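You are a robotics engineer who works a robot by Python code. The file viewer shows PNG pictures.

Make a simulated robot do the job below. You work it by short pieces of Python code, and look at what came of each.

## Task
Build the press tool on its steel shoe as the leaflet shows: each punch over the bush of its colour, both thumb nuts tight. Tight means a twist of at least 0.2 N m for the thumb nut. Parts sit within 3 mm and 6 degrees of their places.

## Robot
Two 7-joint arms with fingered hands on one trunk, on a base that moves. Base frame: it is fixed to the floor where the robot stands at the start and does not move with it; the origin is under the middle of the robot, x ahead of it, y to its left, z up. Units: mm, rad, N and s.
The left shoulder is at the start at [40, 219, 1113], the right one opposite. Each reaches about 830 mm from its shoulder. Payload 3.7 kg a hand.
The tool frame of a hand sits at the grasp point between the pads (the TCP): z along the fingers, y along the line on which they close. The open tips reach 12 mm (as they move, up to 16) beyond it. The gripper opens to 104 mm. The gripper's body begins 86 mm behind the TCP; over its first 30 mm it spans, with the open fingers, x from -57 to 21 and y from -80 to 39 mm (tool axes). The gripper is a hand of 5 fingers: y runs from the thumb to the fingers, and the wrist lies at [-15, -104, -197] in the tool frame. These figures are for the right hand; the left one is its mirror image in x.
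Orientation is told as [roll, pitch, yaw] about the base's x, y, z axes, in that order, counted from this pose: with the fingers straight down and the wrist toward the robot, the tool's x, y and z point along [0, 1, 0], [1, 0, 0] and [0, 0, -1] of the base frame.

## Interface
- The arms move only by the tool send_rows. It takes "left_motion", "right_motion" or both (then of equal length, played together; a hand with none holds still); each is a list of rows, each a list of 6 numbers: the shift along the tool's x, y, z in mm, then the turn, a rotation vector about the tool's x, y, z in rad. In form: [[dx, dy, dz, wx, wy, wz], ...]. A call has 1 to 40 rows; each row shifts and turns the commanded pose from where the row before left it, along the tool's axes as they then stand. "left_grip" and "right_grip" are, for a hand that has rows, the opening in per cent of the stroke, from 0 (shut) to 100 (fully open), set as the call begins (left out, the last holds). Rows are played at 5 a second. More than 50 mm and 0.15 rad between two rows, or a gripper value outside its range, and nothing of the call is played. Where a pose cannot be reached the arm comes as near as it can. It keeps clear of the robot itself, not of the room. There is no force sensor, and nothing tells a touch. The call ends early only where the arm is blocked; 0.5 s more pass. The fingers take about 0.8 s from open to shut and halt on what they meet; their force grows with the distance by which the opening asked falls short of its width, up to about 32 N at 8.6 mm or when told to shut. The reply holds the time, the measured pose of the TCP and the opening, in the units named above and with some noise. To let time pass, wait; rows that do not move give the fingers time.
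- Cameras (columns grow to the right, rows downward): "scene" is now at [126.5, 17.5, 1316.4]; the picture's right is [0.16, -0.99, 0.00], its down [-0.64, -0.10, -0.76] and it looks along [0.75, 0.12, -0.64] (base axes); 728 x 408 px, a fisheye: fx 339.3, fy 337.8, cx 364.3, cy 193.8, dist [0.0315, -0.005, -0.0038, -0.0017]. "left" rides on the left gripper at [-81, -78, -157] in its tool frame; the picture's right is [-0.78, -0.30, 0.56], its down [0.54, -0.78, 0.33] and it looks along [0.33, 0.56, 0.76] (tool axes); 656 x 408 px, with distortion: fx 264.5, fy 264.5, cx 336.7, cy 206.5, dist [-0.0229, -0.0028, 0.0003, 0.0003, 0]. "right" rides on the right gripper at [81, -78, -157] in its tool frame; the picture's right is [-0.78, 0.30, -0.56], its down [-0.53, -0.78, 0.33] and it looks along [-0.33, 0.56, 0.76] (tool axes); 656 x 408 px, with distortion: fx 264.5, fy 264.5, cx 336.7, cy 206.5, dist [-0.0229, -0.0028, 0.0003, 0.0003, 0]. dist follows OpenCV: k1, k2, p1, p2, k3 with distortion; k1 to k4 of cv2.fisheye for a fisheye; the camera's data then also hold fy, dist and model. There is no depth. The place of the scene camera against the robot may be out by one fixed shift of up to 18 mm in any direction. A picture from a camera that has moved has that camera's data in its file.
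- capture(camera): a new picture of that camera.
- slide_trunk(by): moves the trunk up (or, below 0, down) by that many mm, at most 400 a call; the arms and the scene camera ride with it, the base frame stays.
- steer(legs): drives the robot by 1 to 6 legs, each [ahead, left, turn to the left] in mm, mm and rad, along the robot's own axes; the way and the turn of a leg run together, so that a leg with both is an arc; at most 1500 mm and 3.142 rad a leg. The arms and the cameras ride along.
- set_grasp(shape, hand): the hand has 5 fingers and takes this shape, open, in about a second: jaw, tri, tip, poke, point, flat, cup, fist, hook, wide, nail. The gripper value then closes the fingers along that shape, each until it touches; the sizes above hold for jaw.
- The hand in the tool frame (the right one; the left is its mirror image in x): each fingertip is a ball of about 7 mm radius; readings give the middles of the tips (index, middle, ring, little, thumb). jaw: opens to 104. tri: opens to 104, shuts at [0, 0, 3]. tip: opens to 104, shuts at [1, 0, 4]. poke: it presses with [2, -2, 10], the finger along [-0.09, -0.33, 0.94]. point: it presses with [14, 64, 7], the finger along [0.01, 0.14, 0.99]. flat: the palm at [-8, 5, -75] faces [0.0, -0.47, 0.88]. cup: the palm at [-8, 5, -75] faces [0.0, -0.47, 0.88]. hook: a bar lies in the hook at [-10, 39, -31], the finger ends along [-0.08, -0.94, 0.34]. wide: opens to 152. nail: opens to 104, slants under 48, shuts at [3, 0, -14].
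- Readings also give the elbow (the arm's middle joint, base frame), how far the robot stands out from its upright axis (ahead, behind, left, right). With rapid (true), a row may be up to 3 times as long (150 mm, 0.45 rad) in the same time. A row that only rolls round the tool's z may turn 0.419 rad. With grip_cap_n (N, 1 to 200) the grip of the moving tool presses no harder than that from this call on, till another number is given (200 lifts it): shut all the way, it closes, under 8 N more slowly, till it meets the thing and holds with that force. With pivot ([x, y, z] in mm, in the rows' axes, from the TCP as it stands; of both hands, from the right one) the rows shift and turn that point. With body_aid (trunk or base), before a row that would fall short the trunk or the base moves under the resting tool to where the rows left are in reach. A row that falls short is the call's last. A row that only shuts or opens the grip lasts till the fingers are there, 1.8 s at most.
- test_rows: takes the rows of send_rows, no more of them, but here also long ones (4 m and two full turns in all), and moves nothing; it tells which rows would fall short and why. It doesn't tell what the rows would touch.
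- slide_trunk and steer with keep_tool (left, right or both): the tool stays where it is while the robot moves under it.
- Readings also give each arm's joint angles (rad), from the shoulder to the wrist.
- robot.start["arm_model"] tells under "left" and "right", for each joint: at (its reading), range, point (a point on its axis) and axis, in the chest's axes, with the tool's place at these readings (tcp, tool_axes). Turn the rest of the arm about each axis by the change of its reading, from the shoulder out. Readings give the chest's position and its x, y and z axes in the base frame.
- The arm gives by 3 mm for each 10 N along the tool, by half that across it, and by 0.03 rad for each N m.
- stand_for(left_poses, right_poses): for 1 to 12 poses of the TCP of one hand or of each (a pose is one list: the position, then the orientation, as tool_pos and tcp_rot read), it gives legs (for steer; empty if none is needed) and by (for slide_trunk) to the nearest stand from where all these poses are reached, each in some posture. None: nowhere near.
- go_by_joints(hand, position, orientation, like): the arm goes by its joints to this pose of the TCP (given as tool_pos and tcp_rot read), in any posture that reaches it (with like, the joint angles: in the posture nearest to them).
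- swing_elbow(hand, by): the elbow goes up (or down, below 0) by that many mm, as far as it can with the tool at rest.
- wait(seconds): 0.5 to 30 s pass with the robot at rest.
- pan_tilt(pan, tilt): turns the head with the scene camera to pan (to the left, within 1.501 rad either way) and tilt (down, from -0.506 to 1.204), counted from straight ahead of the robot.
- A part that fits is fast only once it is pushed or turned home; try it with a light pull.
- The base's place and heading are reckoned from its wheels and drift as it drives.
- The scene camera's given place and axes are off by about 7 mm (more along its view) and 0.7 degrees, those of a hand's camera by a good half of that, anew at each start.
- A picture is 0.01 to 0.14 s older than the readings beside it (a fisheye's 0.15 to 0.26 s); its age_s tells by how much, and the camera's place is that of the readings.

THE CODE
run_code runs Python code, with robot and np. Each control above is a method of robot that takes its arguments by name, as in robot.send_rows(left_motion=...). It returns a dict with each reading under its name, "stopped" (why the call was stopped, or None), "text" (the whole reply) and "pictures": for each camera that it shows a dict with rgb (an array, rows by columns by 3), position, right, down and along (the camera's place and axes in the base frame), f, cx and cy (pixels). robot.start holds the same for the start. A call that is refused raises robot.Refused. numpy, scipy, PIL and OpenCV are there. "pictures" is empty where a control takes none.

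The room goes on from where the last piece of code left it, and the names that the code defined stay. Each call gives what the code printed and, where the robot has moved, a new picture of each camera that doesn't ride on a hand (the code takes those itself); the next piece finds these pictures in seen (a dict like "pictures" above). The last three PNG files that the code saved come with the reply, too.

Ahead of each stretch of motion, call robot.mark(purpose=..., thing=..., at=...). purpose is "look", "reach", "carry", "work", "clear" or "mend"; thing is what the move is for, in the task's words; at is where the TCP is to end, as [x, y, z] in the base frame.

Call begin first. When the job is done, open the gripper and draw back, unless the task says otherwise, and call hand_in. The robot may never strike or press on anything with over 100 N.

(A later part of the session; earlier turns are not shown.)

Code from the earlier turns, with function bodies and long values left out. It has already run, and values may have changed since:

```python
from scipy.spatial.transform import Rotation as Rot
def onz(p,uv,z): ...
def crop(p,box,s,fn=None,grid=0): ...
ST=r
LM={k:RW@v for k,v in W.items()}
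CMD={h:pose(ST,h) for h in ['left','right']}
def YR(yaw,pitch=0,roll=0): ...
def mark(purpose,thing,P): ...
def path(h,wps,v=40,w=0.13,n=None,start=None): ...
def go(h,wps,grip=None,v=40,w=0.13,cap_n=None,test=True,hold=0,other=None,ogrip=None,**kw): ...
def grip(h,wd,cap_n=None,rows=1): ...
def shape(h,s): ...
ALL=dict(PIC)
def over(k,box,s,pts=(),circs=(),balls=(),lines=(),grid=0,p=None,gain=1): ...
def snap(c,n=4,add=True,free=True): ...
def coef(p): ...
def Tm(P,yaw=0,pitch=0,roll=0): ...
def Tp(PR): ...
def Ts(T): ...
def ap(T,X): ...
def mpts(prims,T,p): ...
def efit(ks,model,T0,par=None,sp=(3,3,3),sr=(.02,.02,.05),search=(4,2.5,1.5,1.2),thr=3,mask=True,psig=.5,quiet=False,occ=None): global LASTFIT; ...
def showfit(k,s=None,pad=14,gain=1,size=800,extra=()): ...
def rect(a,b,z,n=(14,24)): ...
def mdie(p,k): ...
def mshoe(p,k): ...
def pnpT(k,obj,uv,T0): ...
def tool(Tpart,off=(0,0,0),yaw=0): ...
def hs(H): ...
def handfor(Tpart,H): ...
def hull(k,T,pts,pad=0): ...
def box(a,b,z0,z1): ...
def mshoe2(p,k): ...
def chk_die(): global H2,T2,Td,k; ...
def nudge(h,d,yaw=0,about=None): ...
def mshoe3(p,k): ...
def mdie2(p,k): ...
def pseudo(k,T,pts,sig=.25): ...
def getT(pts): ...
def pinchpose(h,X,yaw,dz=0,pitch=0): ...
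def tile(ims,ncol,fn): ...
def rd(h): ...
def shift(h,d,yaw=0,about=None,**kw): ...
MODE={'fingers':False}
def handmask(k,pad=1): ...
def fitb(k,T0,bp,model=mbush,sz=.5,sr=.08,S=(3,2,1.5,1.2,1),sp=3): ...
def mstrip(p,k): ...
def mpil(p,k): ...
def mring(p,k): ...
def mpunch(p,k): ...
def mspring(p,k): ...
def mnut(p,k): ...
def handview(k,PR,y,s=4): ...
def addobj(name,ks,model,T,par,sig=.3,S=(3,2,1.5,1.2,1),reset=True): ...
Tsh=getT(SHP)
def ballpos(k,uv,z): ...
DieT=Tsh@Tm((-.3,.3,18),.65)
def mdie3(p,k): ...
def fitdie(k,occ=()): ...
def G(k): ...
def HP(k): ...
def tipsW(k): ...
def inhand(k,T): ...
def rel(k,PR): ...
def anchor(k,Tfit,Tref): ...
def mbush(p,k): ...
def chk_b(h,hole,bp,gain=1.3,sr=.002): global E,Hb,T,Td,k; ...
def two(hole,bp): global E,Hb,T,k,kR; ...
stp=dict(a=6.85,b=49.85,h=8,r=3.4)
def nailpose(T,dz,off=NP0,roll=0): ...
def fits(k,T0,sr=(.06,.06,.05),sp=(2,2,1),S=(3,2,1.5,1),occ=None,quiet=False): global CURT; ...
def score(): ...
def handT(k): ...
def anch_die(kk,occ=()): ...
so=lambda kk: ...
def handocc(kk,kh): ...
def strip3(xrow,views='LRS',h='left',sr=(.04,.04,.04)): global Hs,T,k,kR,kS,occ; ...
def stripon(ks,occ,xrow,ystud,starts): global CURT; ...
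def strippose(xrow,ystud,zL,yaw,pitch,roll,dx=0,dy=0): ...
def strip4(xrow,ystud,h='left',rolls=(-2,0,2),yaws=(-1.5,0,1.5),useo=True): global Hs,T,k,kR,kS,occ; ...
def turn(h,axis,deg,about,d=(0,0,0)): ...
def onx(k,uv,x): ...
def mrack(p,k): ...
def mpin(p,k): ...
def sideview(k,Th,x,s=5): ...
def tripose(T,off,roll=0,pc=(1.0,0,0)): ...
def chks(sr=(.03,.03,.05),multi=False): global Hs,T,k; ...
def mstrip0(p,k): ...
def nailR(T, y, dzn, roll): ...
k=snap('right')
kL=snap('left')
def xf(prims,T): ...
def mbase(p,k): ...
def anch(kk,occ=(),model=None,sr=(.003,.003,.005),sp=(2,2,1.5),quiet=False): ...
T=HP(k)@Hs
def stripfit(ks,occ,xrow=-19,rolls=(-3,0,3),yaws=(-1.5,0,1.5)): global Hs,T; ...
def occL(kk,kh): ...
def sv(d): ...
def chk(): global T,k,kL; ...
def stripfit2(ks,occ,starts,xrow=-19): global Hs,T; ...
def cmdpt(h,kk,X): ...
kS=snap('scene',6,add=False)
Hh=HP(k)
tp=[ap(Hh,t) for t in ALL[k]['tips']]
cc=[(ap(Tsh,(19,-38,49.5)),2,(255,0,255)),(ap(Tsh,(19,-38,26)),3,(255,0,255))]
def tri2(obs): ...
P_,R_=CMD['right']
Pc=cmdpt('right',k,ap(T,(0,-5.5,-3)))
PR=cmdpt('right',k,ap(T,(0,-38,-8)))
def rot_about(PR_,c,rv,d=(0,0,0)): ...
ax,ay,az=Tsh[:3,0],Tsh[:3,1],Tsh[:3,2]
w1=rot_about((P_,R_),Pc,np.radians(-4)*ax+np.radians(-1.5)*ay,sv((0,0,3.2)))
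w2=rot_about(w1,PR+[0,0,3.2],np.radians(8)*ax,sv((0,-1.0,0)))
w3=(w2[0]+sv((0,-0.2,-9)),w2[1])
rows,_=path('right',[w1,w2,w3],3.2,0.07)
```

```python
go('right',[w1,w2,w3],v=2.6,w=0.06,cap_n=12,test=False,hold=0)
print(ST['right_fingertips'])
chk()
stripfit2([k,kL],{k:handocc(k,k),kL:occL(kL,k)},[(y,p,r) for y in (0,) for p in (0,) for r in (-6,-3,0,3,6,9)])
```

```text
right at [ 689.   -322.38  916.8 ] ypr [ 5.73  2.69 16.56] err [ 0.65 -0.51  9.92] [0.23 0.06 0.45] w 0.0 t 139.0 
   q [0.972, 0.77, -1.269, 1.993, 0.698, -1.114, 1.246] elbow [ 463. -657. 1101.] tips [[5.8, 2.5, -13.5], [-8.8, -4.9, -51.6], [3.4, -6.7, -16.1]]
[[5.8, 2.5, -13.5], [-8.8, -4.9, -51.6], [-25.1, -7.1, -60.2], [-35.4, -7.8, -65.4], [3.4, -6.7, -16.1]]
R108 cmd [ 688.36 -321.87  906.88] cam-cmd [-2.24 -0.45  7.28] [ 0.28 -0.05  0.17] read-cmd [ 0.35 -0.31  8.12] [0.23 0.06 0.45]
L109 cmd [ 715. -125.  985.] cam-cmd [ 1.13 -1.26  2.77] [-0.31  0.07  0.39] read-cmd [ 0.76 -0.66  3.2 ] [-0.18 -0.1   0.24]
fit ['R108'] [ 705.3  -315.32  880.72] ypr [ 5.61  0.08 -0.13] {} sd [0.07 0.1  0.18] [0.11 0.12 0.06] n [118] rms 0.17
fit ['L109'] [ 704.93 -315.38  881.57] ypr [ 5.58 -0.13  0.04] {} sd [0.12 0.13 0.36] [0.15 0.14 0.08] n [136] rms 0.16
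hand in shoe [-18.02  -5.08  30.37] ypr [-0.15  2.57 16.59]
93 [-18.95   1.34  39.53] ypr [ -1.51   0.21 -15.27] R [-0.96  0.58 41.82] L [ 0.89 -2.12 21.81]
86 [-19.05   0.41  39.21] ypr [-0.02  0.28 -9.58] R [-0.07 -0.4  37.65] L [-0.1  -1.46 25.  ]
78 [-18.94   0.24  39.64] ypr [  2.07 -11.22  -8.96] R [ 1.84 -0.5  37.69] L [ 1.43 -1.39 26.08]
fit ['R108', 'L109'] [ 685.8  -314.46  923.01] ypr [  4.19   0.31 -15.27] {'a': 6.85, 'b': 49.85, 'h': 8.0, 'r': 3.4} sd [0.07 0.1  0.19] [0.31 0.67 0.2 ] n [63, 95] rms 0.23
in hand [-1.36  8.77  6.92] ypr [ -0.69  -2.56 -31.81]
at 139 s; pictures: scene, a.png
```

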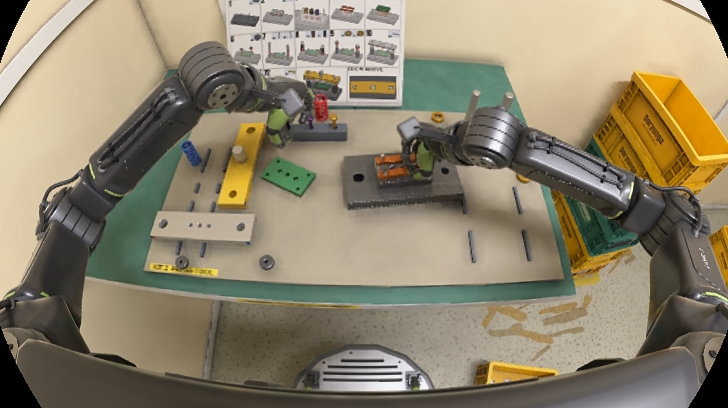

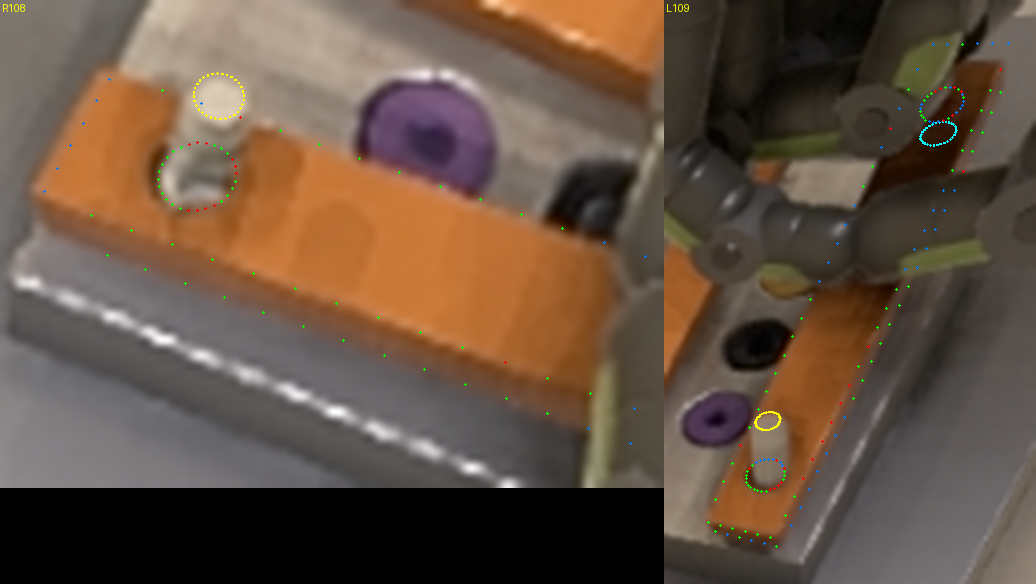

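```python
P_,R_=CMD['right']
Rt=YR(5.7)
Pg=ap(Tsh,(-19,40,80))
mark('mend','orange strip',Pg)
go('right',[(P_+[0,0,22],R_),(P_+sv((0,10,45)),YR(5.7,1,10)),(Pg,Rt)],v=14,hold=1)
k=snap('right'); kL=snap('left')
tile([crop(ALL[k],(200,160,420,330),4),over(kL,(460,0,640,170),5,gain=1.5)],2,'a.png')
```

```text
right at [ 681.65 -275.73  965.5 ] ypr [ 5.62  0.23 -0.23] err [-0.25  0.28  2.05] [-0.25  0.21 -0.08] w 0.0 t 141.2 
   q [1.176, 0.494, -1.358, 2.019, 0.634, -1.583, 1.307] elbow [ 526. -586. 1126.] tips [[4.6, 2.8, -15.3], [-9.1, -2.1, -58.2], [3.4, -6.7, -16.1]]
R110 cmd [ 681.9  -276.01  963.45] cam-cmd [-0.59 -0.7   2.26] [-0.2   0.17 -0.17] read-cmd [-0.55  0.48  0.25] [-0.25  0.21 -0.08]
L111 cmd [ 715. -125.  985.] cam-cmd [ 1.44 -1.32  2.76] [-0.31  0.08  0.38] read-cmd [ 1.08 -0.68  3.1 ] [-0.18 -0.1   0.24]
at 141 s; pictures: scene, a.png
```

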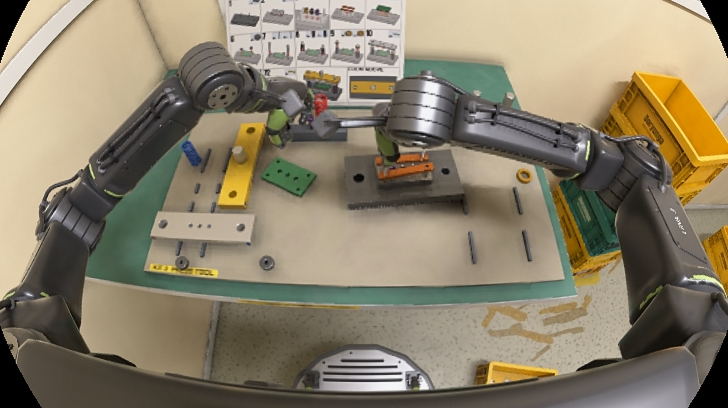

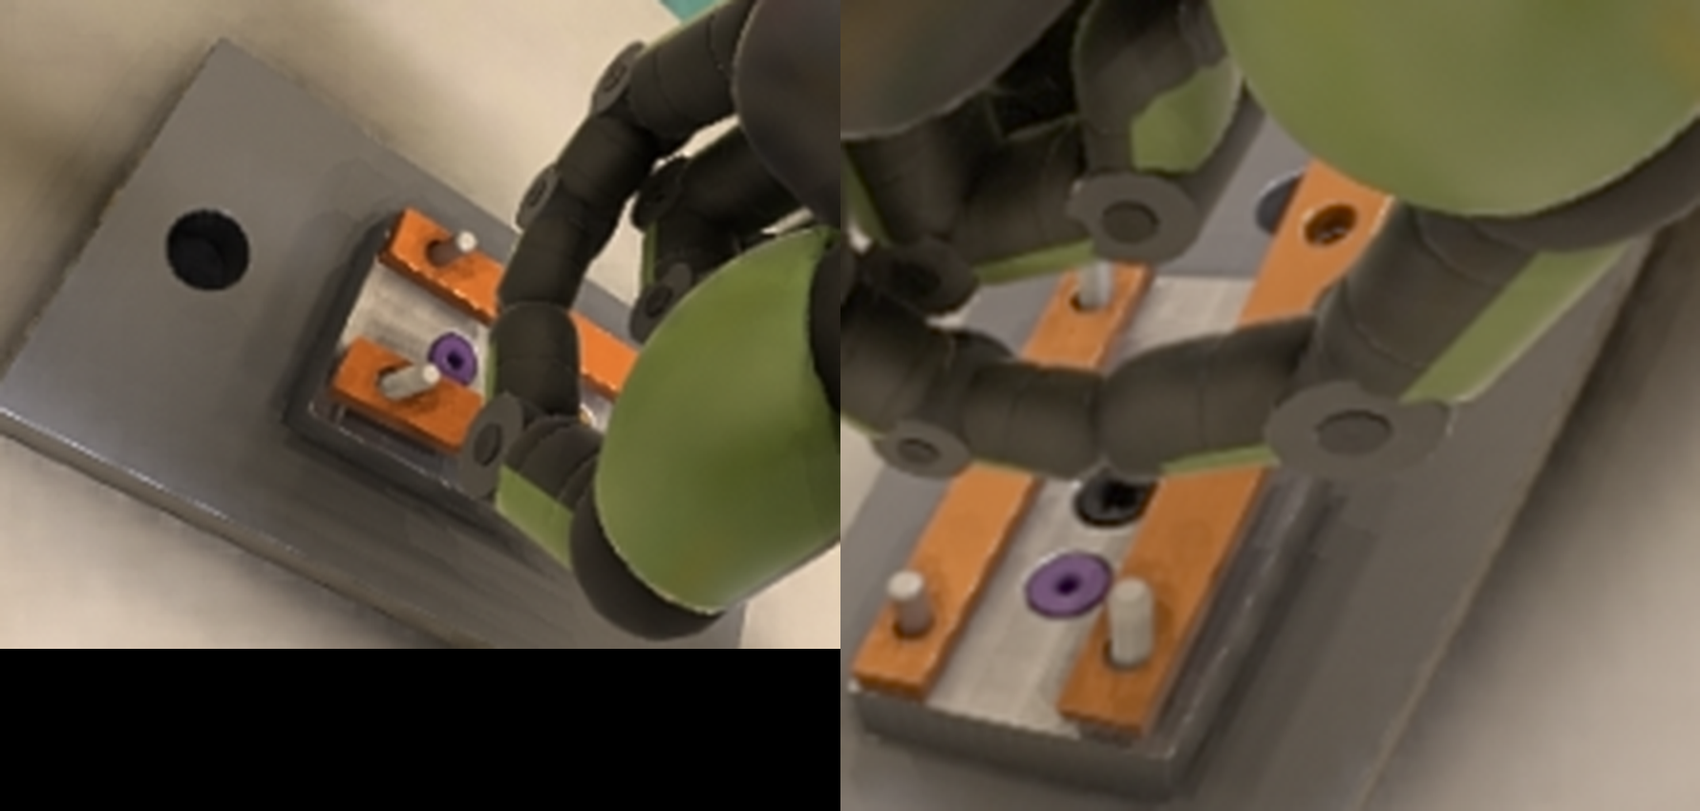

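```python
T=Tsh@Tm((-19,0.8,38),0,0,-11.5)
OL2=[(460,0),(656,0),(656,50),(615,88),(575,100),(480,100),(460,85)]
OL3=[(460,0),(545,0),(548,55),(470,68),(460,68)]; OL4=[(460,66),(560,64),(575,40),(555,30),(548,0),(656,0),(656,50),(615,88),(575,100),(480,100),(460,85)]
OR=[(322,232),(352,232),(356,258),(340,290),(316,290)]
anch(k,[so(k),OR]+handocc(k,k)); anch(kL,[so(kL),OL2])
kS=snap('scene',6,add=False); OS=[(368,90),(410,90),(402,160),(388,164),(378,145)]
Ts_,_=efit(kS,mshoe3,Tsh,sr=(.002,.002,.004),sp=(3,3,1),occ={kS:[hull(kS,DieT,box(29,50,35,-18),1),OS]}); anchor(kS,Ts_,Tsh)
occ={k:[OR]+handocc(k,k),kL:[OL3,OL4],kS:[OS]}
best=[]
for rl in (-13,-11,-9,-7):
    T0=Tsh@Tm((-19,-38,39),0,0,rl)@Tm((0,38,8))
    T1=fits([k,kL,kS],T0,sp=(1.5,1.5,1.5),sr=(.04,.04,.04),S=(2,1.5,1),occ=occ,quiet=True); best.append((score(),T1))
best.sort(key=lambda a:-a[0])
for s_,T1 in best:
    Tr=np.linalg.inv(Tsh)@T1; print(round(s_),Ts(Tr),'R',ap(Tr,(0,-38,-8))-[-19,-38,0],'L',ap(Tr,(0,38,-8))-[-19,38,0])
T=fits([k,kL,kS],best[0][1],S=(1.2,1),occ=occ)
tile([showfit(kk,size=640,gain=1.3,pad=10,extra=[(ap(Tsh,(-19,-38,39.3)),2.9)]) for kk in (k,kL,kS)]+[over(kL,(545,30,585,65),16,gain=1.5)],2,'a.png')
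```

```text
fit ['R110'] [ 705.5  -313.43  882.02] ypr [ 5.78 -0.02 -0.03] {} sd [0.12 0.09 0.28] [0.11 0.14 0.07] n [133] rms 0.21
fit ['L111'] [ 704.83 -315.39  881.89] ypr [ 5.6  -0.06  0.01] {} sd [0.16 0.14 0.43] [0.16 0.15 0.09] n [107] rms 0.16
picture S112
fit ['S112'] [ 705.3  -313.7   882.58] ypr [5.79 0.01 0.02] {} sd [0.46 0.19 0.63] [0.11 0.11 0.12] n [118] rms 0.23
172 [-18.81   1.63  38.44] ypr [ -0.77   1.22 -11.54] R [-0.34  0.8  38.2 ] L [ 0.34 -0.74 23.  ]
153 [-19.07   1.03  39.46] ypr [ 0.23  0.91 -8.57] R [ 0.05  0.26 37.22] L [-0.43 -0.59 25.89]
153 [-19.09   1.05  39.52] ypr [ 0.26  0.82 -8.51] R [ 0.06  0.29 37.23] L [-0.44 -0.55 25.98]
130 [-19.05   1.24  40.04] ypr [  1.56 -10.75  -7.78] R [ 1.52  0.54 37.3 ] L [ 1.39 -0.14 27.2 ]
fit ['R110', 'L111', 'S112'] [ 685.86 -314.08  922.03] ypr [  4.97   1.36 -11.35] {'a': 6.85, 'b': 49.85, 'h': 8.0, 'r': 3.41} sd [0.09 0.12 0.2 ] [0.24 0.71 0.18] n [57, 99, 138] rms 0.25
at 141 s; pictures: a.png
```

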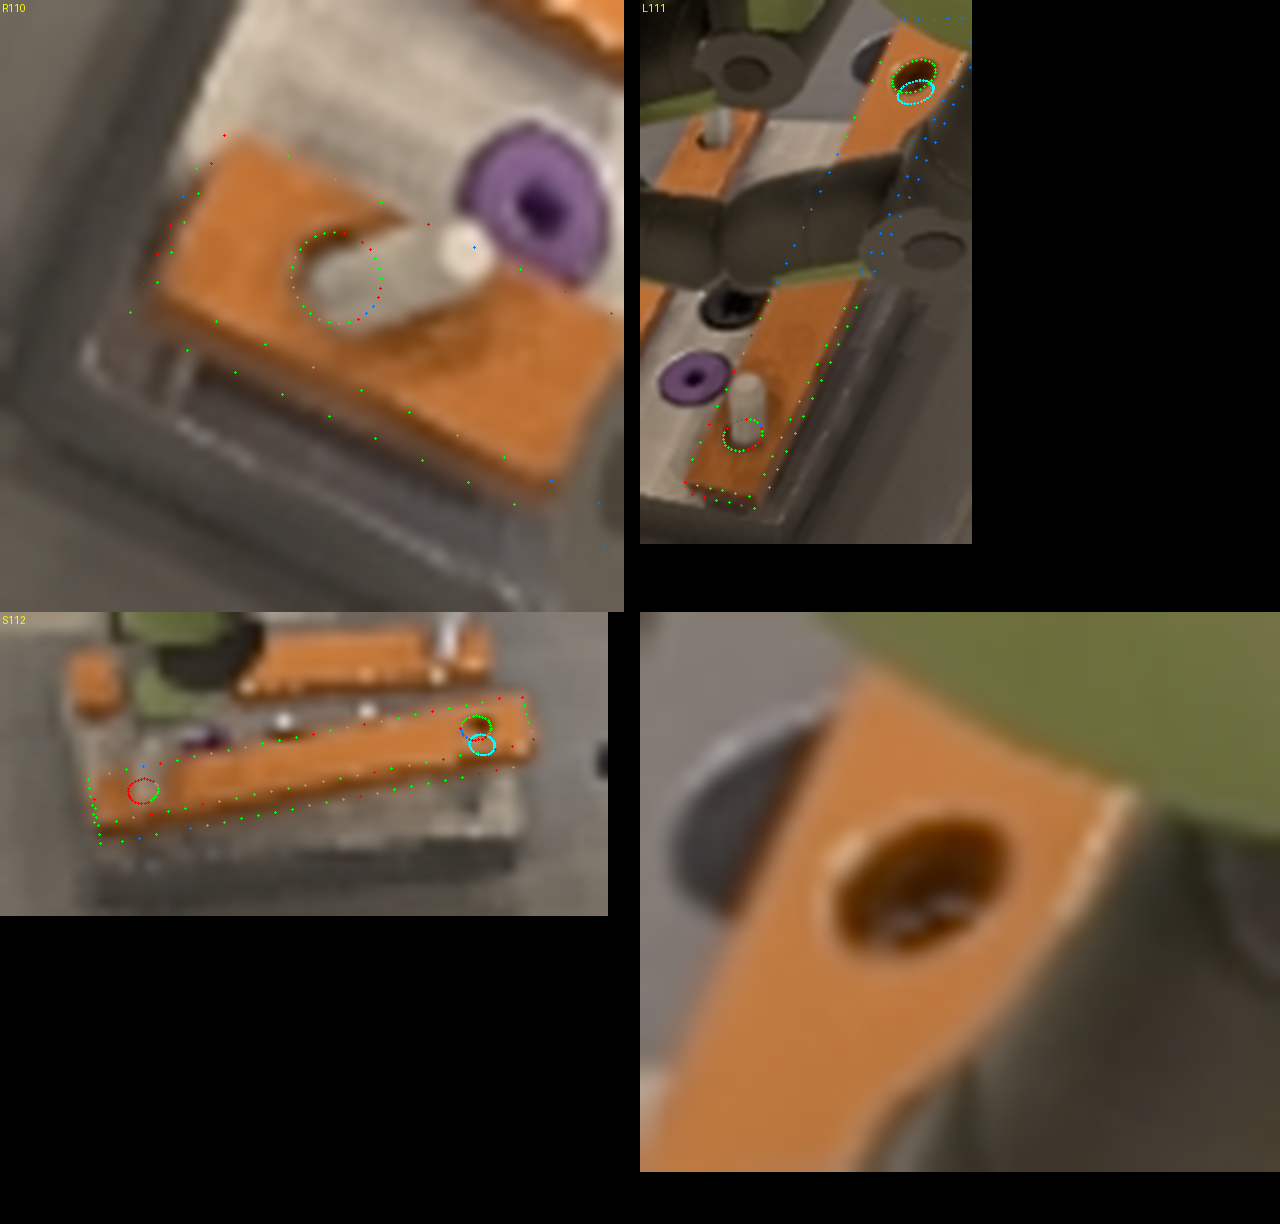

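```python
tg=pinchpose('right',ap(Tsh,(-19,32,30.2)),5.7)
cm=rel(k,tg)
mark('mend','orange strip',tg[0])
shape('right','tip')
go('right',[(cm[0]+[0,0,36],cm[1]),cm],grip=22,v=6,hold=1)
print(ST['right_fingertips'])
k=snap('right'); kL=snap('left')
anch(k,[so(k),OR]+handocc(k,k))
print('hand',ap(np.linalg.inv(Tsh),HP(k)[:3,3]),'target',ap(np.linalg.inv(Tsh),tg[0]))
tile([crop(ALL[k],(240,170,420,330),5),over(kL,(460,20,640,170),5,gain=1.5)],2,'a.png')
```

```text
right at [ 681.96 -275.75  965.4 ] ypr [ 5.62  0.23 -0.23] err [0.07 0.26 1.95] [-0.25  0.21 -0.08] w 93.4 t 142.1 
   q [1.176, 0.494, -1.358, 2.019, 0.635, -1.581, 1.307] elbow [ 526. -587. 1127.] tips [[-0.3, 56.8, 2.4], [-9.0, -3.7, -47.2], [0.4, -55.9, 2.1]]
[[-0.3, 56.8, 2.4], [-9.0, -3.7, -47.2], [-25.3, -7.2, -56.7], [-35.8, -7.4, -62.6], [0.4, -55.9, 2.1]]
right at [ 682.8  -285.15  914.4 ] ypr [ 5.62  0.23 -0.23] err [-1.37 -0.03  5.16] [-0.35  0.33 -0.21] w 21.2 t 145.0 
   q [1.075, 0.522, -1.408, 1.972, 0.518, -1.473, 1.307] elbow [ 508. -595. 1099.] tips [[-0.4, 18.4, 3.7], [-7.9, -4.4, -46.7], [-0.1, -19.1, 3.2]]
[[-0.4, 18.4, 3.7], [-7.9, -4.4, -46.7], [-26.3, -6.7, -55.6], [-36.7, -8.4, -61.6], [-0.1, -19.1, 3.2]]
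R113 cmd [ 684.17 -285.11  909.24] cam-cmd [-0.99  0.03  2.89] [-0.21  0.2  -0.24] read-cmd [-1.67  0.17  3.36] [-0.35  0.33 -0.21]
L114 cmd [ 715. -125.  985.] cam-cmd [ 1.47 -1.22  2.75] [-0.31  0.08  0.39] read-cmd [ 1.11 -0.58  3.1 ] [-0.18 -0.1   0.24]
fit ['R113'] [ 705.16 -313.87  882.22] ypr [5.82 0.02 0.02] {} sd [0.1  0.07 0.19] [0.09 0.14 0.06] n [113] rms 0.16
hand [-18.72  30.88  28.73] target [-18.8  30.2  27.9]
at 145 s; pictures: scene, a.png
```

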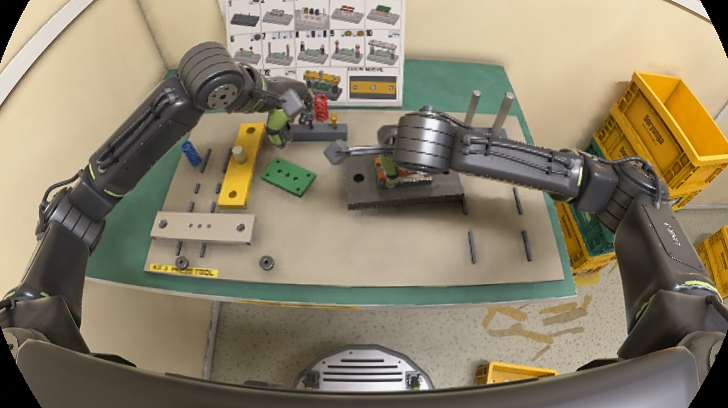

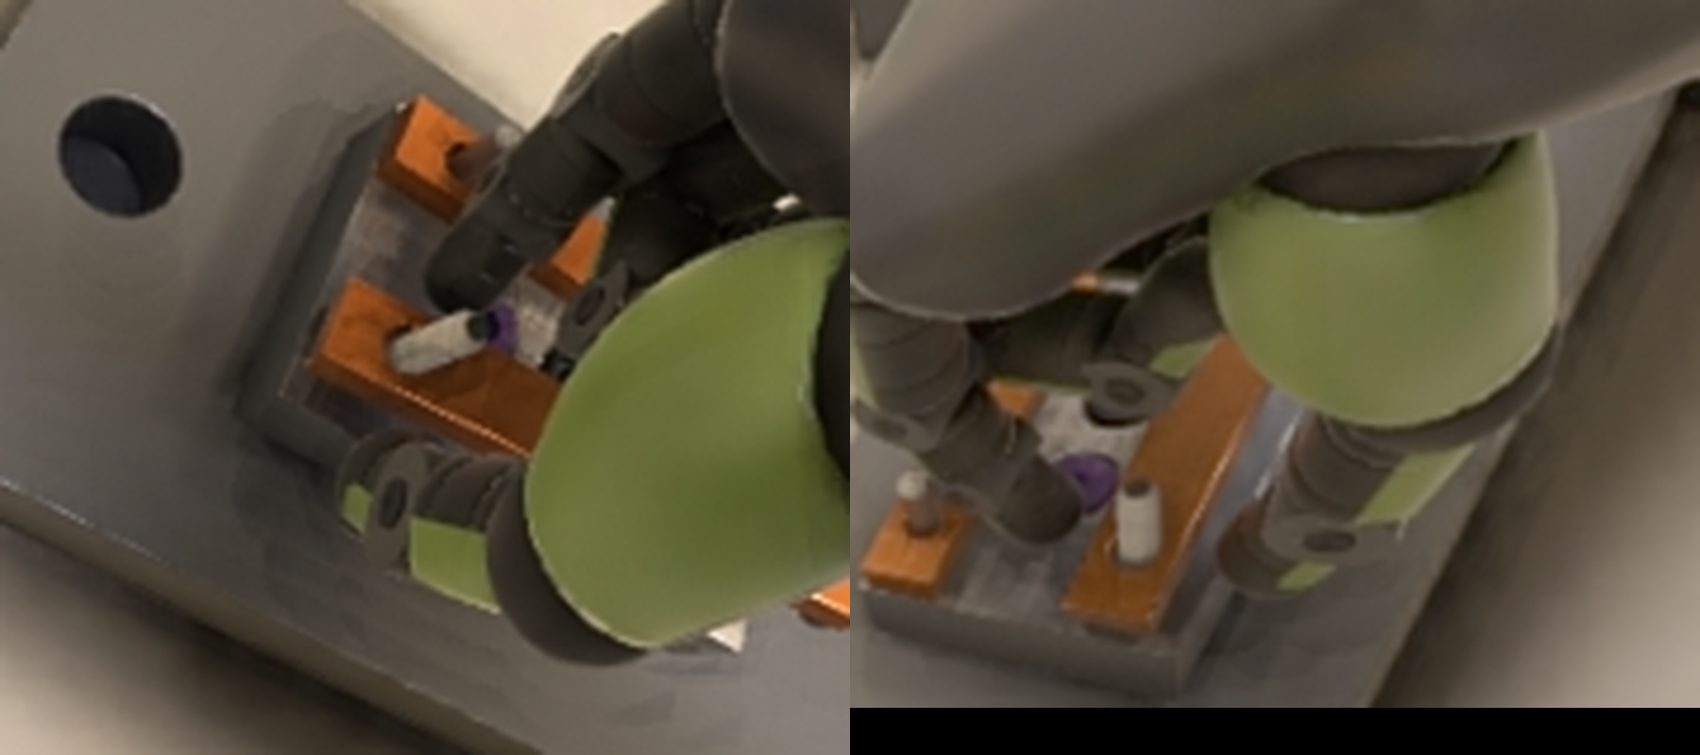

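```python
grip('right',0,cap_n=8,rows=3)
print(ST['right_fingertips'])
shift('right',sv((0,-0.5,8)),v=2,hold=1)
print(ST['right_fingertips'])
k=snap('right'); kL=snap('left')
tile([crop(ALL[k],(260,170,440,330),5),over(kL,(460,20,640,170),5,gain=1.5)],2,'a.png')
```

```text
right at [ 682.43 -285.53  914.9 ] ypr [ 5.67 -0.06 -0.17] err [-1.74 -0.42  5.66] [-0.26  0.05 -0.15] w 7.8 t 146.8 
   q [1.075, 0.524, -1.408, 1.976, 0.515, -1.473, 1.309] elbow [ 508. -595. 1099.] tips [[0.8, 11.0, 3.7], [-7.8, -3.0, -55.3], [-0.3, -13.0, 2.9]]
[[0.8, 11.0, 3.7], [-7.8, -3.0, -55.3], [-24.4, -7.2, -63.4], [-36.3, -8.0, -69.1], [-0.3, -13.0, 2.9]]
right at [ 683.12 -285.16  920.9 ] ypr [ 5.5   0.06 -0.17] err [-1.1   0.44  3.66] [-0.27  0.17 -0.32] w 7.6 t 148.5 
   q [1.084, 0.525, -1.398, 1.981, 0.532, -1.485, 1.3] elbow [ 509. -596. 1103.] tips [[1.3, 9.8, 3.8], [-8.2, -2.1, -57.6], [-0.3, -13.0, 2.9]]
   wanted [ 0.05 -0.5   8.  ] read [0.69 0.37 6.  ]
[[1.3, 9.8, 3.8], [-8.2, -2.1, -57.6], [-25.5, -4.8, -65.1], [-36.9, -6.1, -70.7], [-0.3, -13.0, 2.9]]
R115 cmd [ 684.22 -285.61  917.24] cam-cmd [-1.55 -0.22  0.85] [-0.06  0.31 -0.37] read-cmd [-1.4   0.64  1.86] [-0.27  0.17 -0.32]
L116 cmd [ 715. -125.  985.] cam-cmd [ 1.55 -0.92  2.64] [-0.31  0.09  0.4 ] read-cmd [ 1.13 -0.27  3.  ] [-0.18 -0.1   0.24]
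at 149 s; pictures: scene, a.png
```

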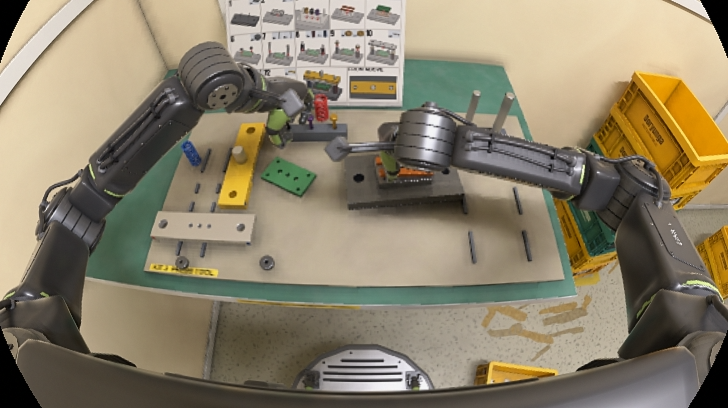

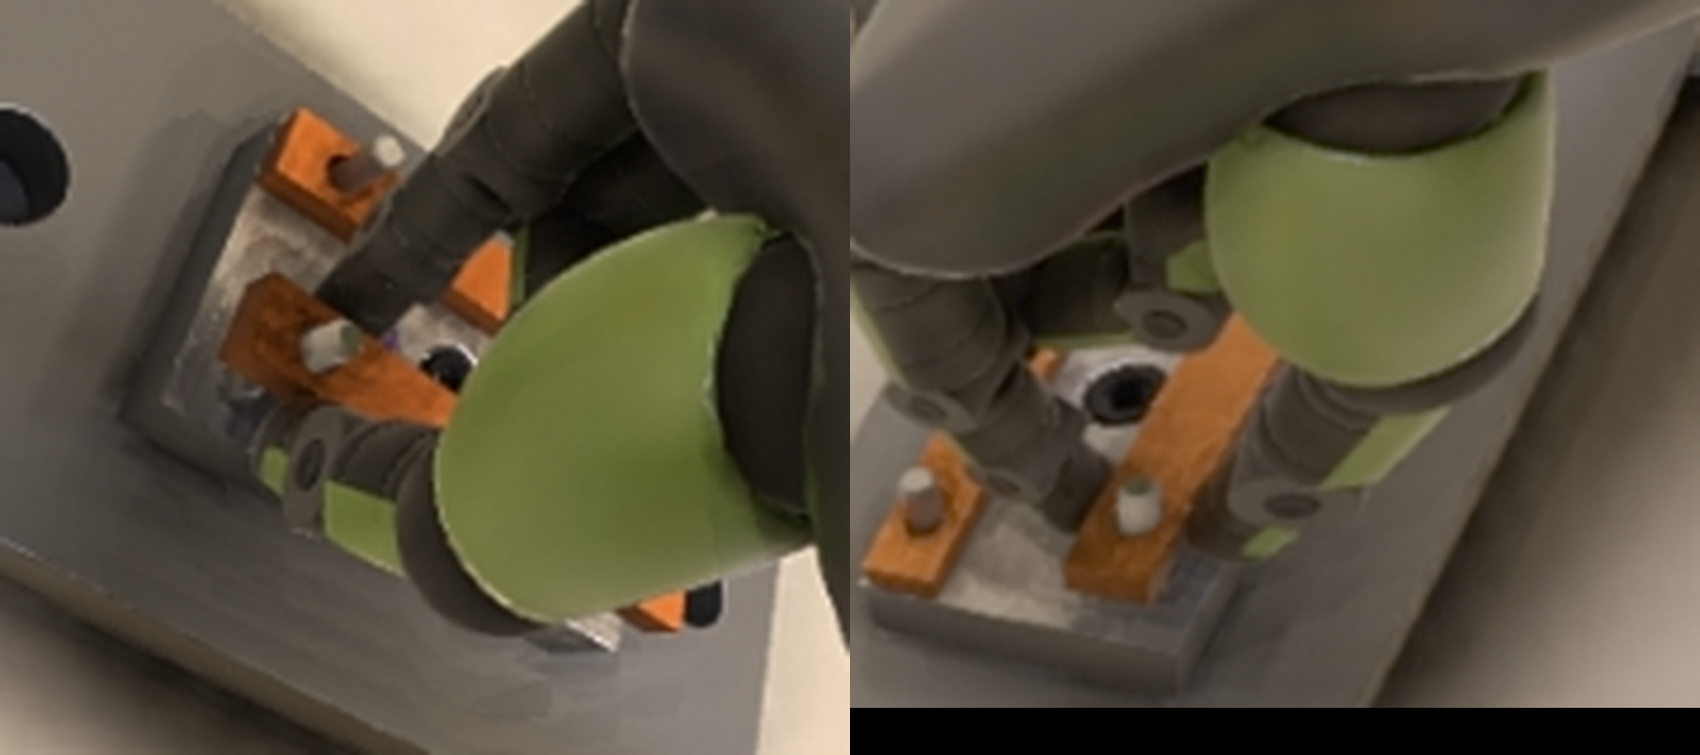

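```python
T=Tsh@Tm((-19,0,38))
anch(k,[so(k),OR]+handocc(k,k))
X=[np.array(onz(G(k),[(260+680/4.72-.5,170+630/4.72-.5)],Tsh[2,3]+z)).reshape(-1)[:3] for z in (30,35,40,45)]
for x in X: print(ap(np.linalg.inv(Tsh),x))
kS=snap('scene',6,add=False)
Ts_,_=efit(kS,mshoe3,Tsh,sr=(.002,.002,.004),sp=(3,3,1),occ={kS:[hull(kS,DieT,box(29,50,35,-18),1),[(325,135),(400,108),(520,130),(520,185),(395,172),(330,165)]]}); anchor(kS,Ts_,Tsh)
ln=lambda z:[(ap(Tsh,(-25.85,-50,z)),ap(Tsh,(-25.85,50,z)))]
tile([over(k,(370,280,420,320),16,gain=1.3,lines=[(ap(Tsh,(-25.85,-50,18)),ap(Tsh,(-25.85,-50,48)))],pts=[ap(Tsh,(-25.85,-50,z)) for z in (18,28,38,48)]),over(kS,(370,150,440,190),12,gain=1.2,lines=ln(18)+ln(38))],2,'a.png')
```

```text
fit ['R115'] [ 705.03 -313.45  882.58] ypr [ 5.78 -0.    0.11] {} sd [0.1  0.07 0.18] [0.08 0.13 0.06] n [122] rms 0.16
[-24.08 -52.73  30.  ]
[-26.36 -47.76  35.  ]
[-28.63 -42.8   40.  ]
[-30.9  -37.83  45.  ]
picture S117
fit ['S117'] [ 704.82 -313.53  883.3 ] ypr [ 5.75  0.01 -0.01] {} sd [0.58 0.24 0.82] [0.11 0.11 0.16] n [66] rms 0.25
at 149 s; pictures: a.png
```

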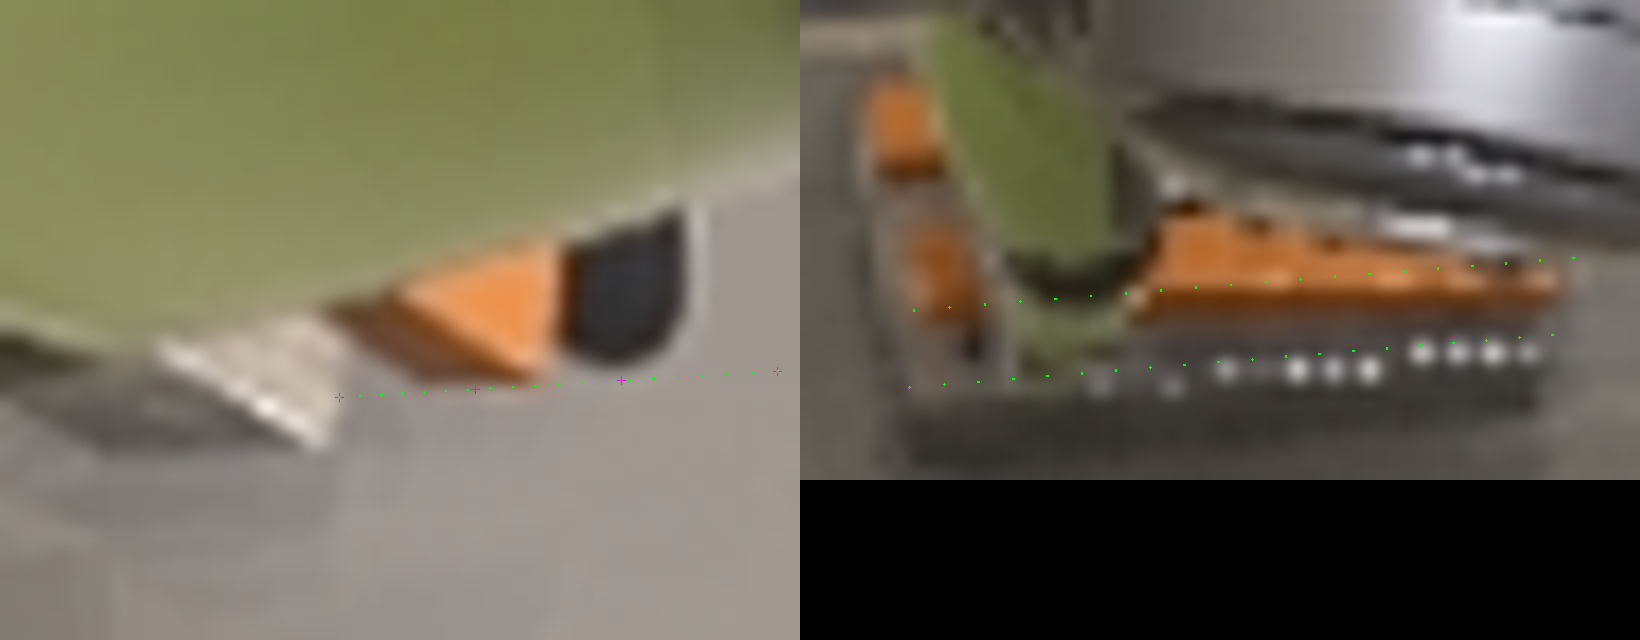

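```python
mark('mend','orange strip',CMD['right'][0]-[0,0,7])
shift('right',sv((0,0,-7)),v=2.5)
grip('right',22,rows=2)
P_,R_=CMD['right']
RP=np.array([680,-560,1020.])
mark('clear','orange strip',RP)
go('right',[(P_+[0,0,45],R_),(P_+[0,-60,95],R_),(RP,YR(5))],v=32)
kR=snap('right'); kL=snap('left')
tile([over(kR,(0,0,260,230),3,gain=1.2),over(kL,(440,0,656,220),4,gain=1.5)],2,'a.png')
```

```text
right at [ 683.39 -286.89  915.2 ] ypr [ 5.5   0.23 -0.06] err [-0.83 -1.28  4.96] [-0.18  0.35 -0.32] w 7.6 t 149.5 
   q [1.089, 0.527, -1.421, 1.974, 0.527, -1.468, 1.314] elbow [ 510. -596. 1102.] tips [[1.3, 9.8, 3.8], [-8.2, -2.1, -57.6], [-0.3, -13.0, 2.9]]
   wanted [ 0.  0. -7.] read [ 0.27 -1.73 -5.7 ]
right at [ 682.94 -286.93  914.8 ] ypr [ 5.5   0.23 -0.11] err [-1.27 -1.32  4.56] [-0.23  0.34 -0.32] w 24.5 t 151.0 
   q [1.087, 0.527, -1.421, 1.974, 0.525, -1.468, 1.316] elbow [ 512. -594. 1100.] tips [[0.2, 19.0, 3.9], [-8.7, -3.0, -50.0], [0.3, -18.9, 2.8]]
right at [ 678.58 -559.87 1022.7 ] ypr [ 5.1   0.06 -0.11] err [-1.42  0.13  2.7 ] [-0.12  0.05  0.1 ] w 22.1 t 154.7 
   q [1.114, 1.346, -1.093, 2.091, 1.098, -1.134, 0.703] elbow [ 342. -760. 1198.] tips [[0.1, 18.1, 4.0], [-8.8, -3.5, -46.7], [0.3, -18.9, 2.8]]
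R118 cmd [ 680. -560. 1020.] cam-cmd [-1.38  0.64  1.31] [-0.08  0.13  0.08] read-cmd [-1.72  0.33  0.9 ] [-0.12  0.05  0.1 ]
L119 cmd [ 715. -125.  985.] cam-cmd [ 0.67 -3.05  2.48] [-0.28  0.02  0.35] read-cmd [-0.52 -1.43  2.5 ] [-0.13  0.    0.24]
at 155 s; pictures: scene, a.png
```

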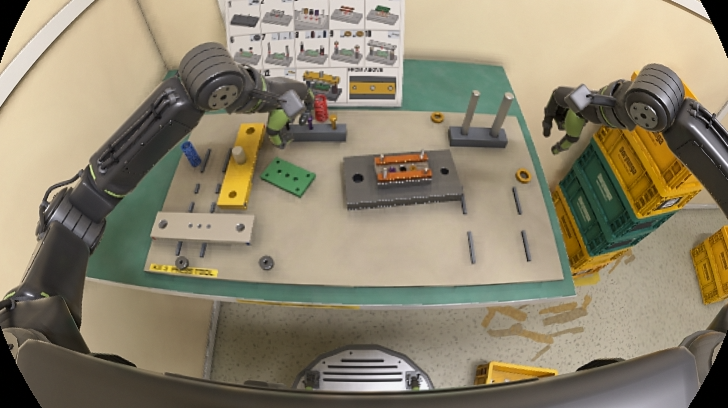

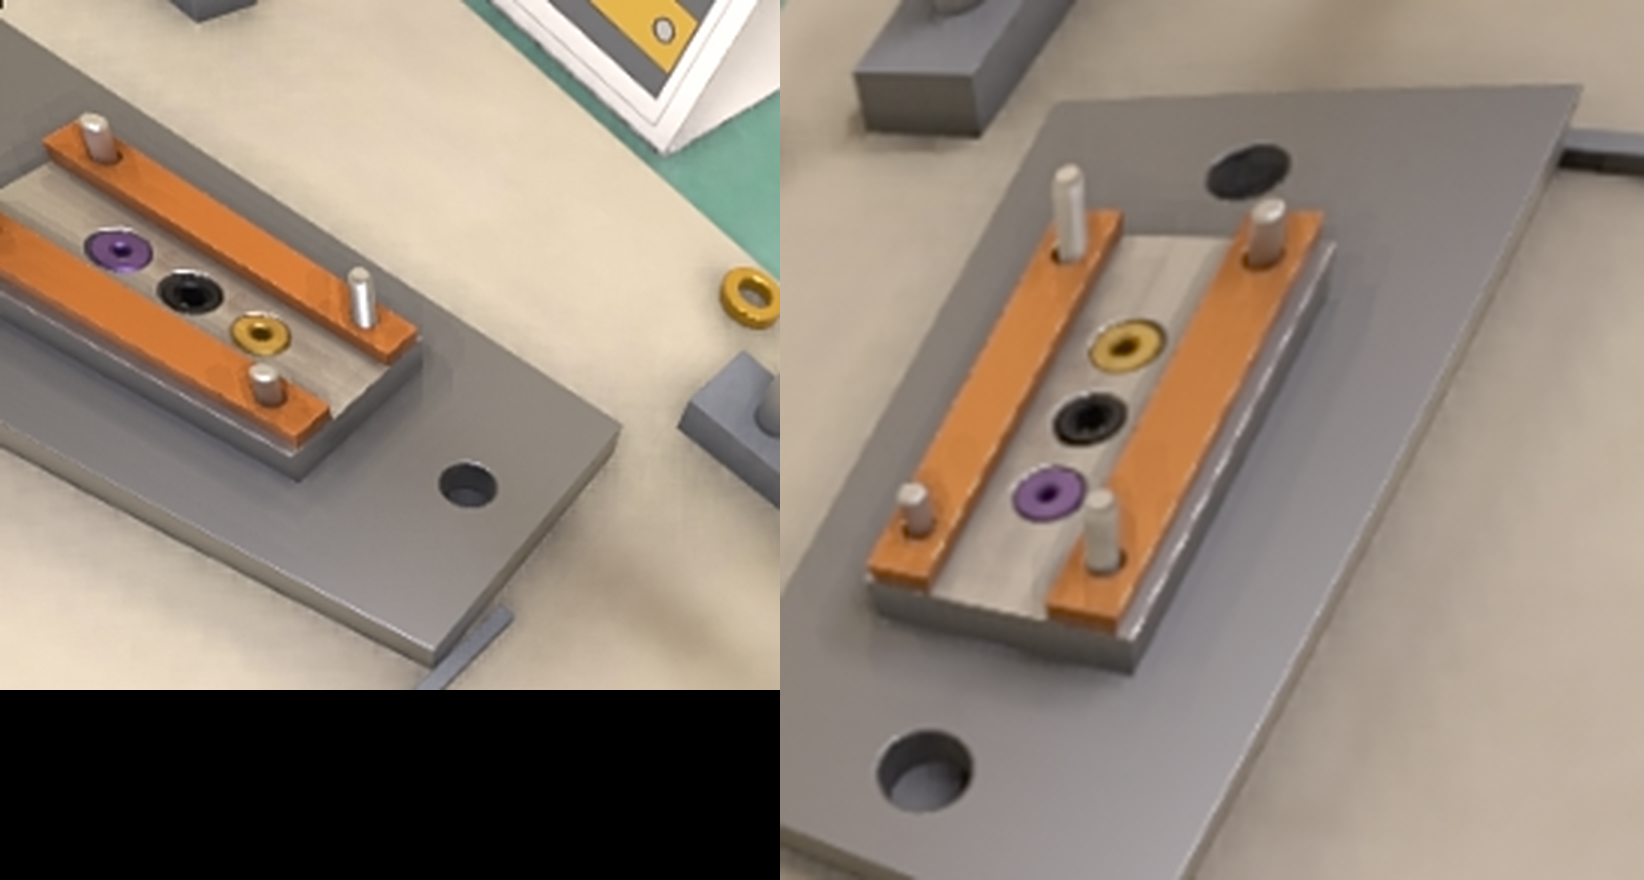

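```python
T=Tsh@Tm((0,0,-500))
anch(kR); anch(kL)
for xr in (-19,19):
    CURT=Tsh@Tm((xr,0,26))
    T1,pa=efit([kR,kL],mstrip,CURT,stp,psig=.6,sp=(1,1,2),sr=(.02,.02,.02),search=(2,1.2,1),quiet=True); print(Ts(np.linalg.inv(Tsh)@T1),pa)
def mgreen(p,k):
    cp=ap(np.linalg.inv(CURT),G(k)['position']); sx=np.sign(cp[0]); sy=np.sign(cp[1]); a,b,h=p['a'],p['b'],p['h']
    m=[('c',(x,y,0),p['r']) for x in (-19,19) for y in (-38,38)]+[('c',(0,y,0),p['r2']) for y in (-20,0,20)]+rect(a,b,0)
    if abs(cp[0])>a+25: m+=[('l',(sx*a,-b,-h),(sx*a,b,-h),24)]
    if abs(cp[1])>b+25: m+=[('l',(-a,sy*b,-h),(a,sy*b,-h),14)]
    return m
grp=dict(a=29,b=50,h=10,r=3.5,r2=4.5)
CURT=Tm(LM['gc'],-27.5); print(LM['gc'])
MODE['fingers']=True
GT,grp=efit(['R95','R110',kL],mgreen,CURT,grp,psig=1.,sp=(2,2,2),sr=(.005,.005,.03),search=(3,2,1.2,1)); MODE['fingers']=False
tile([showfit(kk,size=600,gain=1.2) for kk in ('R95','R110',kL)],3,'a.png')
```

```text
fit ['R118'] [ 705.79 -313.82  882.71] ypr [ 5.66 -0.1   0.09] {} sd [0.18 0.15 0.41] [0.14 0.13 0.08] n [145] rms 0.16
fit ['L119'] [ 704.1  -315.07  881.39] ypr [ 5.62 -0.19  0.13] {} sd [0.07 0.12 0.22] [0.07 0.11 0.04] n [203] rms 0.16
[-19.26   0.09  26.12] ypr [ 0.64 -0.33  0.06] {'a': np.float64(6.929837033674645), 'b': np.float64(49.876269131871986), 'h': np.float64(7.507545300353362), 'r': np.float64(3.858786236309148)}
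[19.53  0.49 26.07] ypr [ 0.45 -0.13  0.16] {'a': np.float64(7.050149197151752), 'b': np.float64(49.9163751606554), 'h': np.float64(7.483673826602692), 'r': np.float64(3.6678834316397144)}
[715.1  -87.32 869.2 ]
fit ['R95', 'R110', 'L119'] [715.15 -86.74 868.52] ypr [-27.67  -0.17   0.38] {'a': 28.98, 'b': 50.04, 'h': 9.38, 'r': 3.59, 'r2': 4.63} sd [0.05 0.06 0.1 ] [0.09 0.12 0.04] n [285, 286, 271] rms 0.20
at 155 s; pictures: a.png
```

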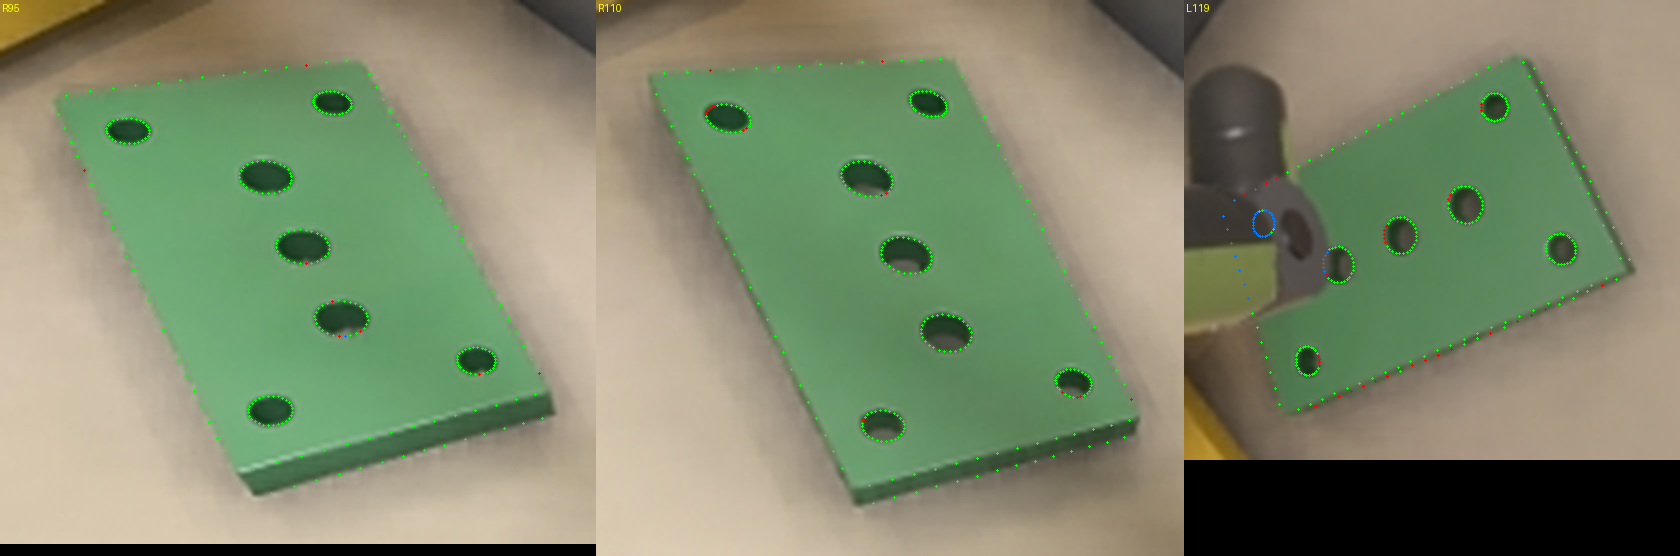

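```python
tg=pinchpose('left',ap(GT,(0,0,0))+[0,0,2],-27.67)
mark('reach','green plate',tg[0])
shape('left','tri')
cm=(tg[0]+[0,0,16]-[0.5,-1.5,2.5],tg[1])
go('left',[(cm[0]+[-3,-6,45],cm[1]),cm],grip=70,v=20,hold=1)
print(ST['left_fingertips'])
k=snap('left')
CURT=GT; MODE['fingers']=True
T,_=efit(k,mgreen,GT,grp,psig=.02,sp=(2,2,2),sr=(.003,.003,.01),search=(3,2,1.2,1)); MODE['fingers']=False
print('in hand',hs(inhand(k,T)))
tile([showfit(k,size=800,gain=1.2,pad=50)],1,'a.png')
```

```text
left at [ 714.61 -126.08  987.1 ] ypr [-26.76  -0.06  -0.11] err [-0.39 -1.08  2.1 ] [-0.13  0.    0.24] w 91.5 t 155.6 
   q [0.925, 0.66, -0.908, 1.957, 0.824, -1.391, 0.55] elbow [ 474.  165. 1086.] tips [[-8.7, 57.8, 2.5], [9.1, 55.0, 3.8], [-1.2, -58.4, 2.2]]
[[-8.7, 57.8, 2.5], [9.1, 55.0, 3.8], [25.2, -6.9, -54.3], [35.7, -9.1, -61.6], [-1.2, -58.4, 2.2]]
left at [712.5  -84.57 886.3 ] ypr [-27.84   0.11  -0.17] err [-2.21 -0.08  2.28] [-0.1   0.18 -0.17] w 68.1 t 157.8 
   q [0.709, 0.759, -0.932, 1.868, 0.745, -1.105, 0.431] elbow [ 422.  191. 1056.] tips [[-8.6, 42.0, 4.0], [9.1, 41.7, 4.4], [0.3, -42.6, 3.5]]
[[-8.6, 42.0, 4.0], [9.1, 41.7, 4.4], [25.2, -6.9, -54.3], [35.7, -9.1, -61.6], [0.3, -42.6, 3.5]]
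L120 cmd [714.71 -84.48 884.02] cam-cmd [-2.59 -1.43  2.26] [-0.04  0.32 -0.08] read-cmd [-2.21 -0.38  2.68] [-0.1   0.18 -0.17]
fit ['L120'] [716.26 -88.67 867.27] ypr [-27.58  -0.13   0.47] {'a': 28.97, 'b': 50.04, 'h': 9.38, 'r': 3.59, 'r2': 4.62} sd [0.12 0.04 0.21] [0.13 0.15 0.08] n [220] rms 0.13
in hand [  4.29  -1.93 -18.11] ypr [ 0.16 -0.23  0.57]
at 158 s; pictures: scene, a.png
```

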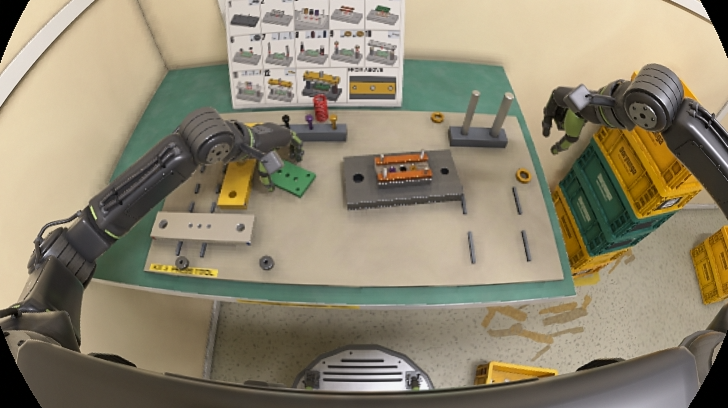

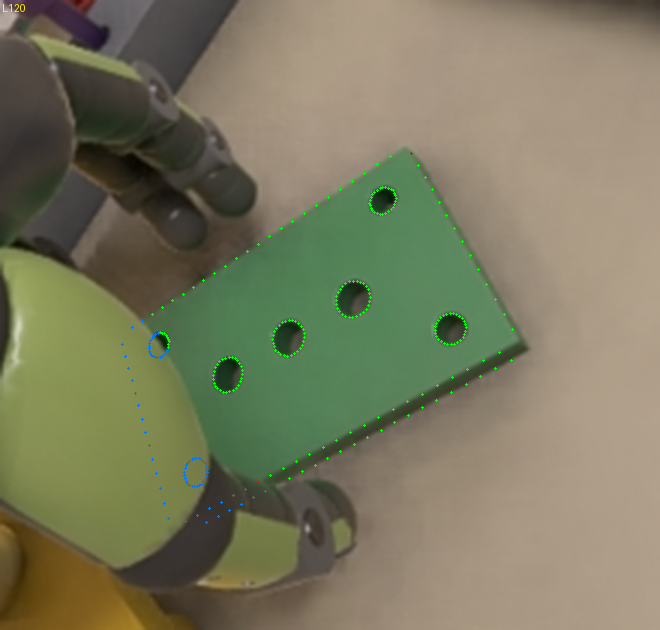

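```python
tg=tool(Tm(T[:3,3],-27.6),(-0.2,0.6,1.9))
cm=rel(k,tg)
go('left',[(cm[0]+[0,0,7],cm[1]),cm],v=4.5,hold=1)
print(ST['left_fingertips'])
k=snap('left')
MODE['fingers']=True
T,_=efit(k,mgreen,T,grp,psig=.02,sp=(2,2,2),sr=(.003,.003,.01),search=(3,2,1.2,1)); MODE['fingers']=False
print('in hand',hs(inhand(k,T)))
tile([showfit(k,size=800,gain=1.2,pad=40)],1,'a.png')
```

```text
left at [715.39 -88.1  870.5 ] ypr [-27.84   0.    -0.06] err [-2.33 -0.54  2.69] [-0.09  0.16 -0.32] w 68.0 t 159.1 
   q [0.689, 0.737, -0.944, 1.827, 0.717, -1.07, 0.424] elbow [ 424.  185. 1049.] tips [[-8.6, 42.0, 4.0], [9.1, 41.7, 4.4], [0.3, -42.6, 3.5]]
[[-8.6, 42.0, 4.0], [9.1, 41.7, 4.4], [25.2, -6.9, -54.3], [35.7, -9.1, -61.6], [0.3, -42.6, 3.5]]
L121 cmd [717.72 -87.56 867.81] cam-cmd [-1.58 -2.4   3.09] [-0.25  0.23 -0.14] read-cmd [-2.33 -0.84  3.09] [-0.09  0.16 -0.32]
fit ['L121'] [715.96 -88.49 866.87] ypr [-27.51  -0.14   0.52] {'a': 28.98, 'b': 50.04, 'h': 9.38, 'r': 3.6, 'r2': 4.62} sd [0.11 0.04 0.2 ] [0.14 0.14 0.09] n [205] rms 0.13
in hand [-0.55 -0.37 -2.64] ypr [ 0.15 -0.09  0.55]
at 159 s; pictures: scene, a.png
```

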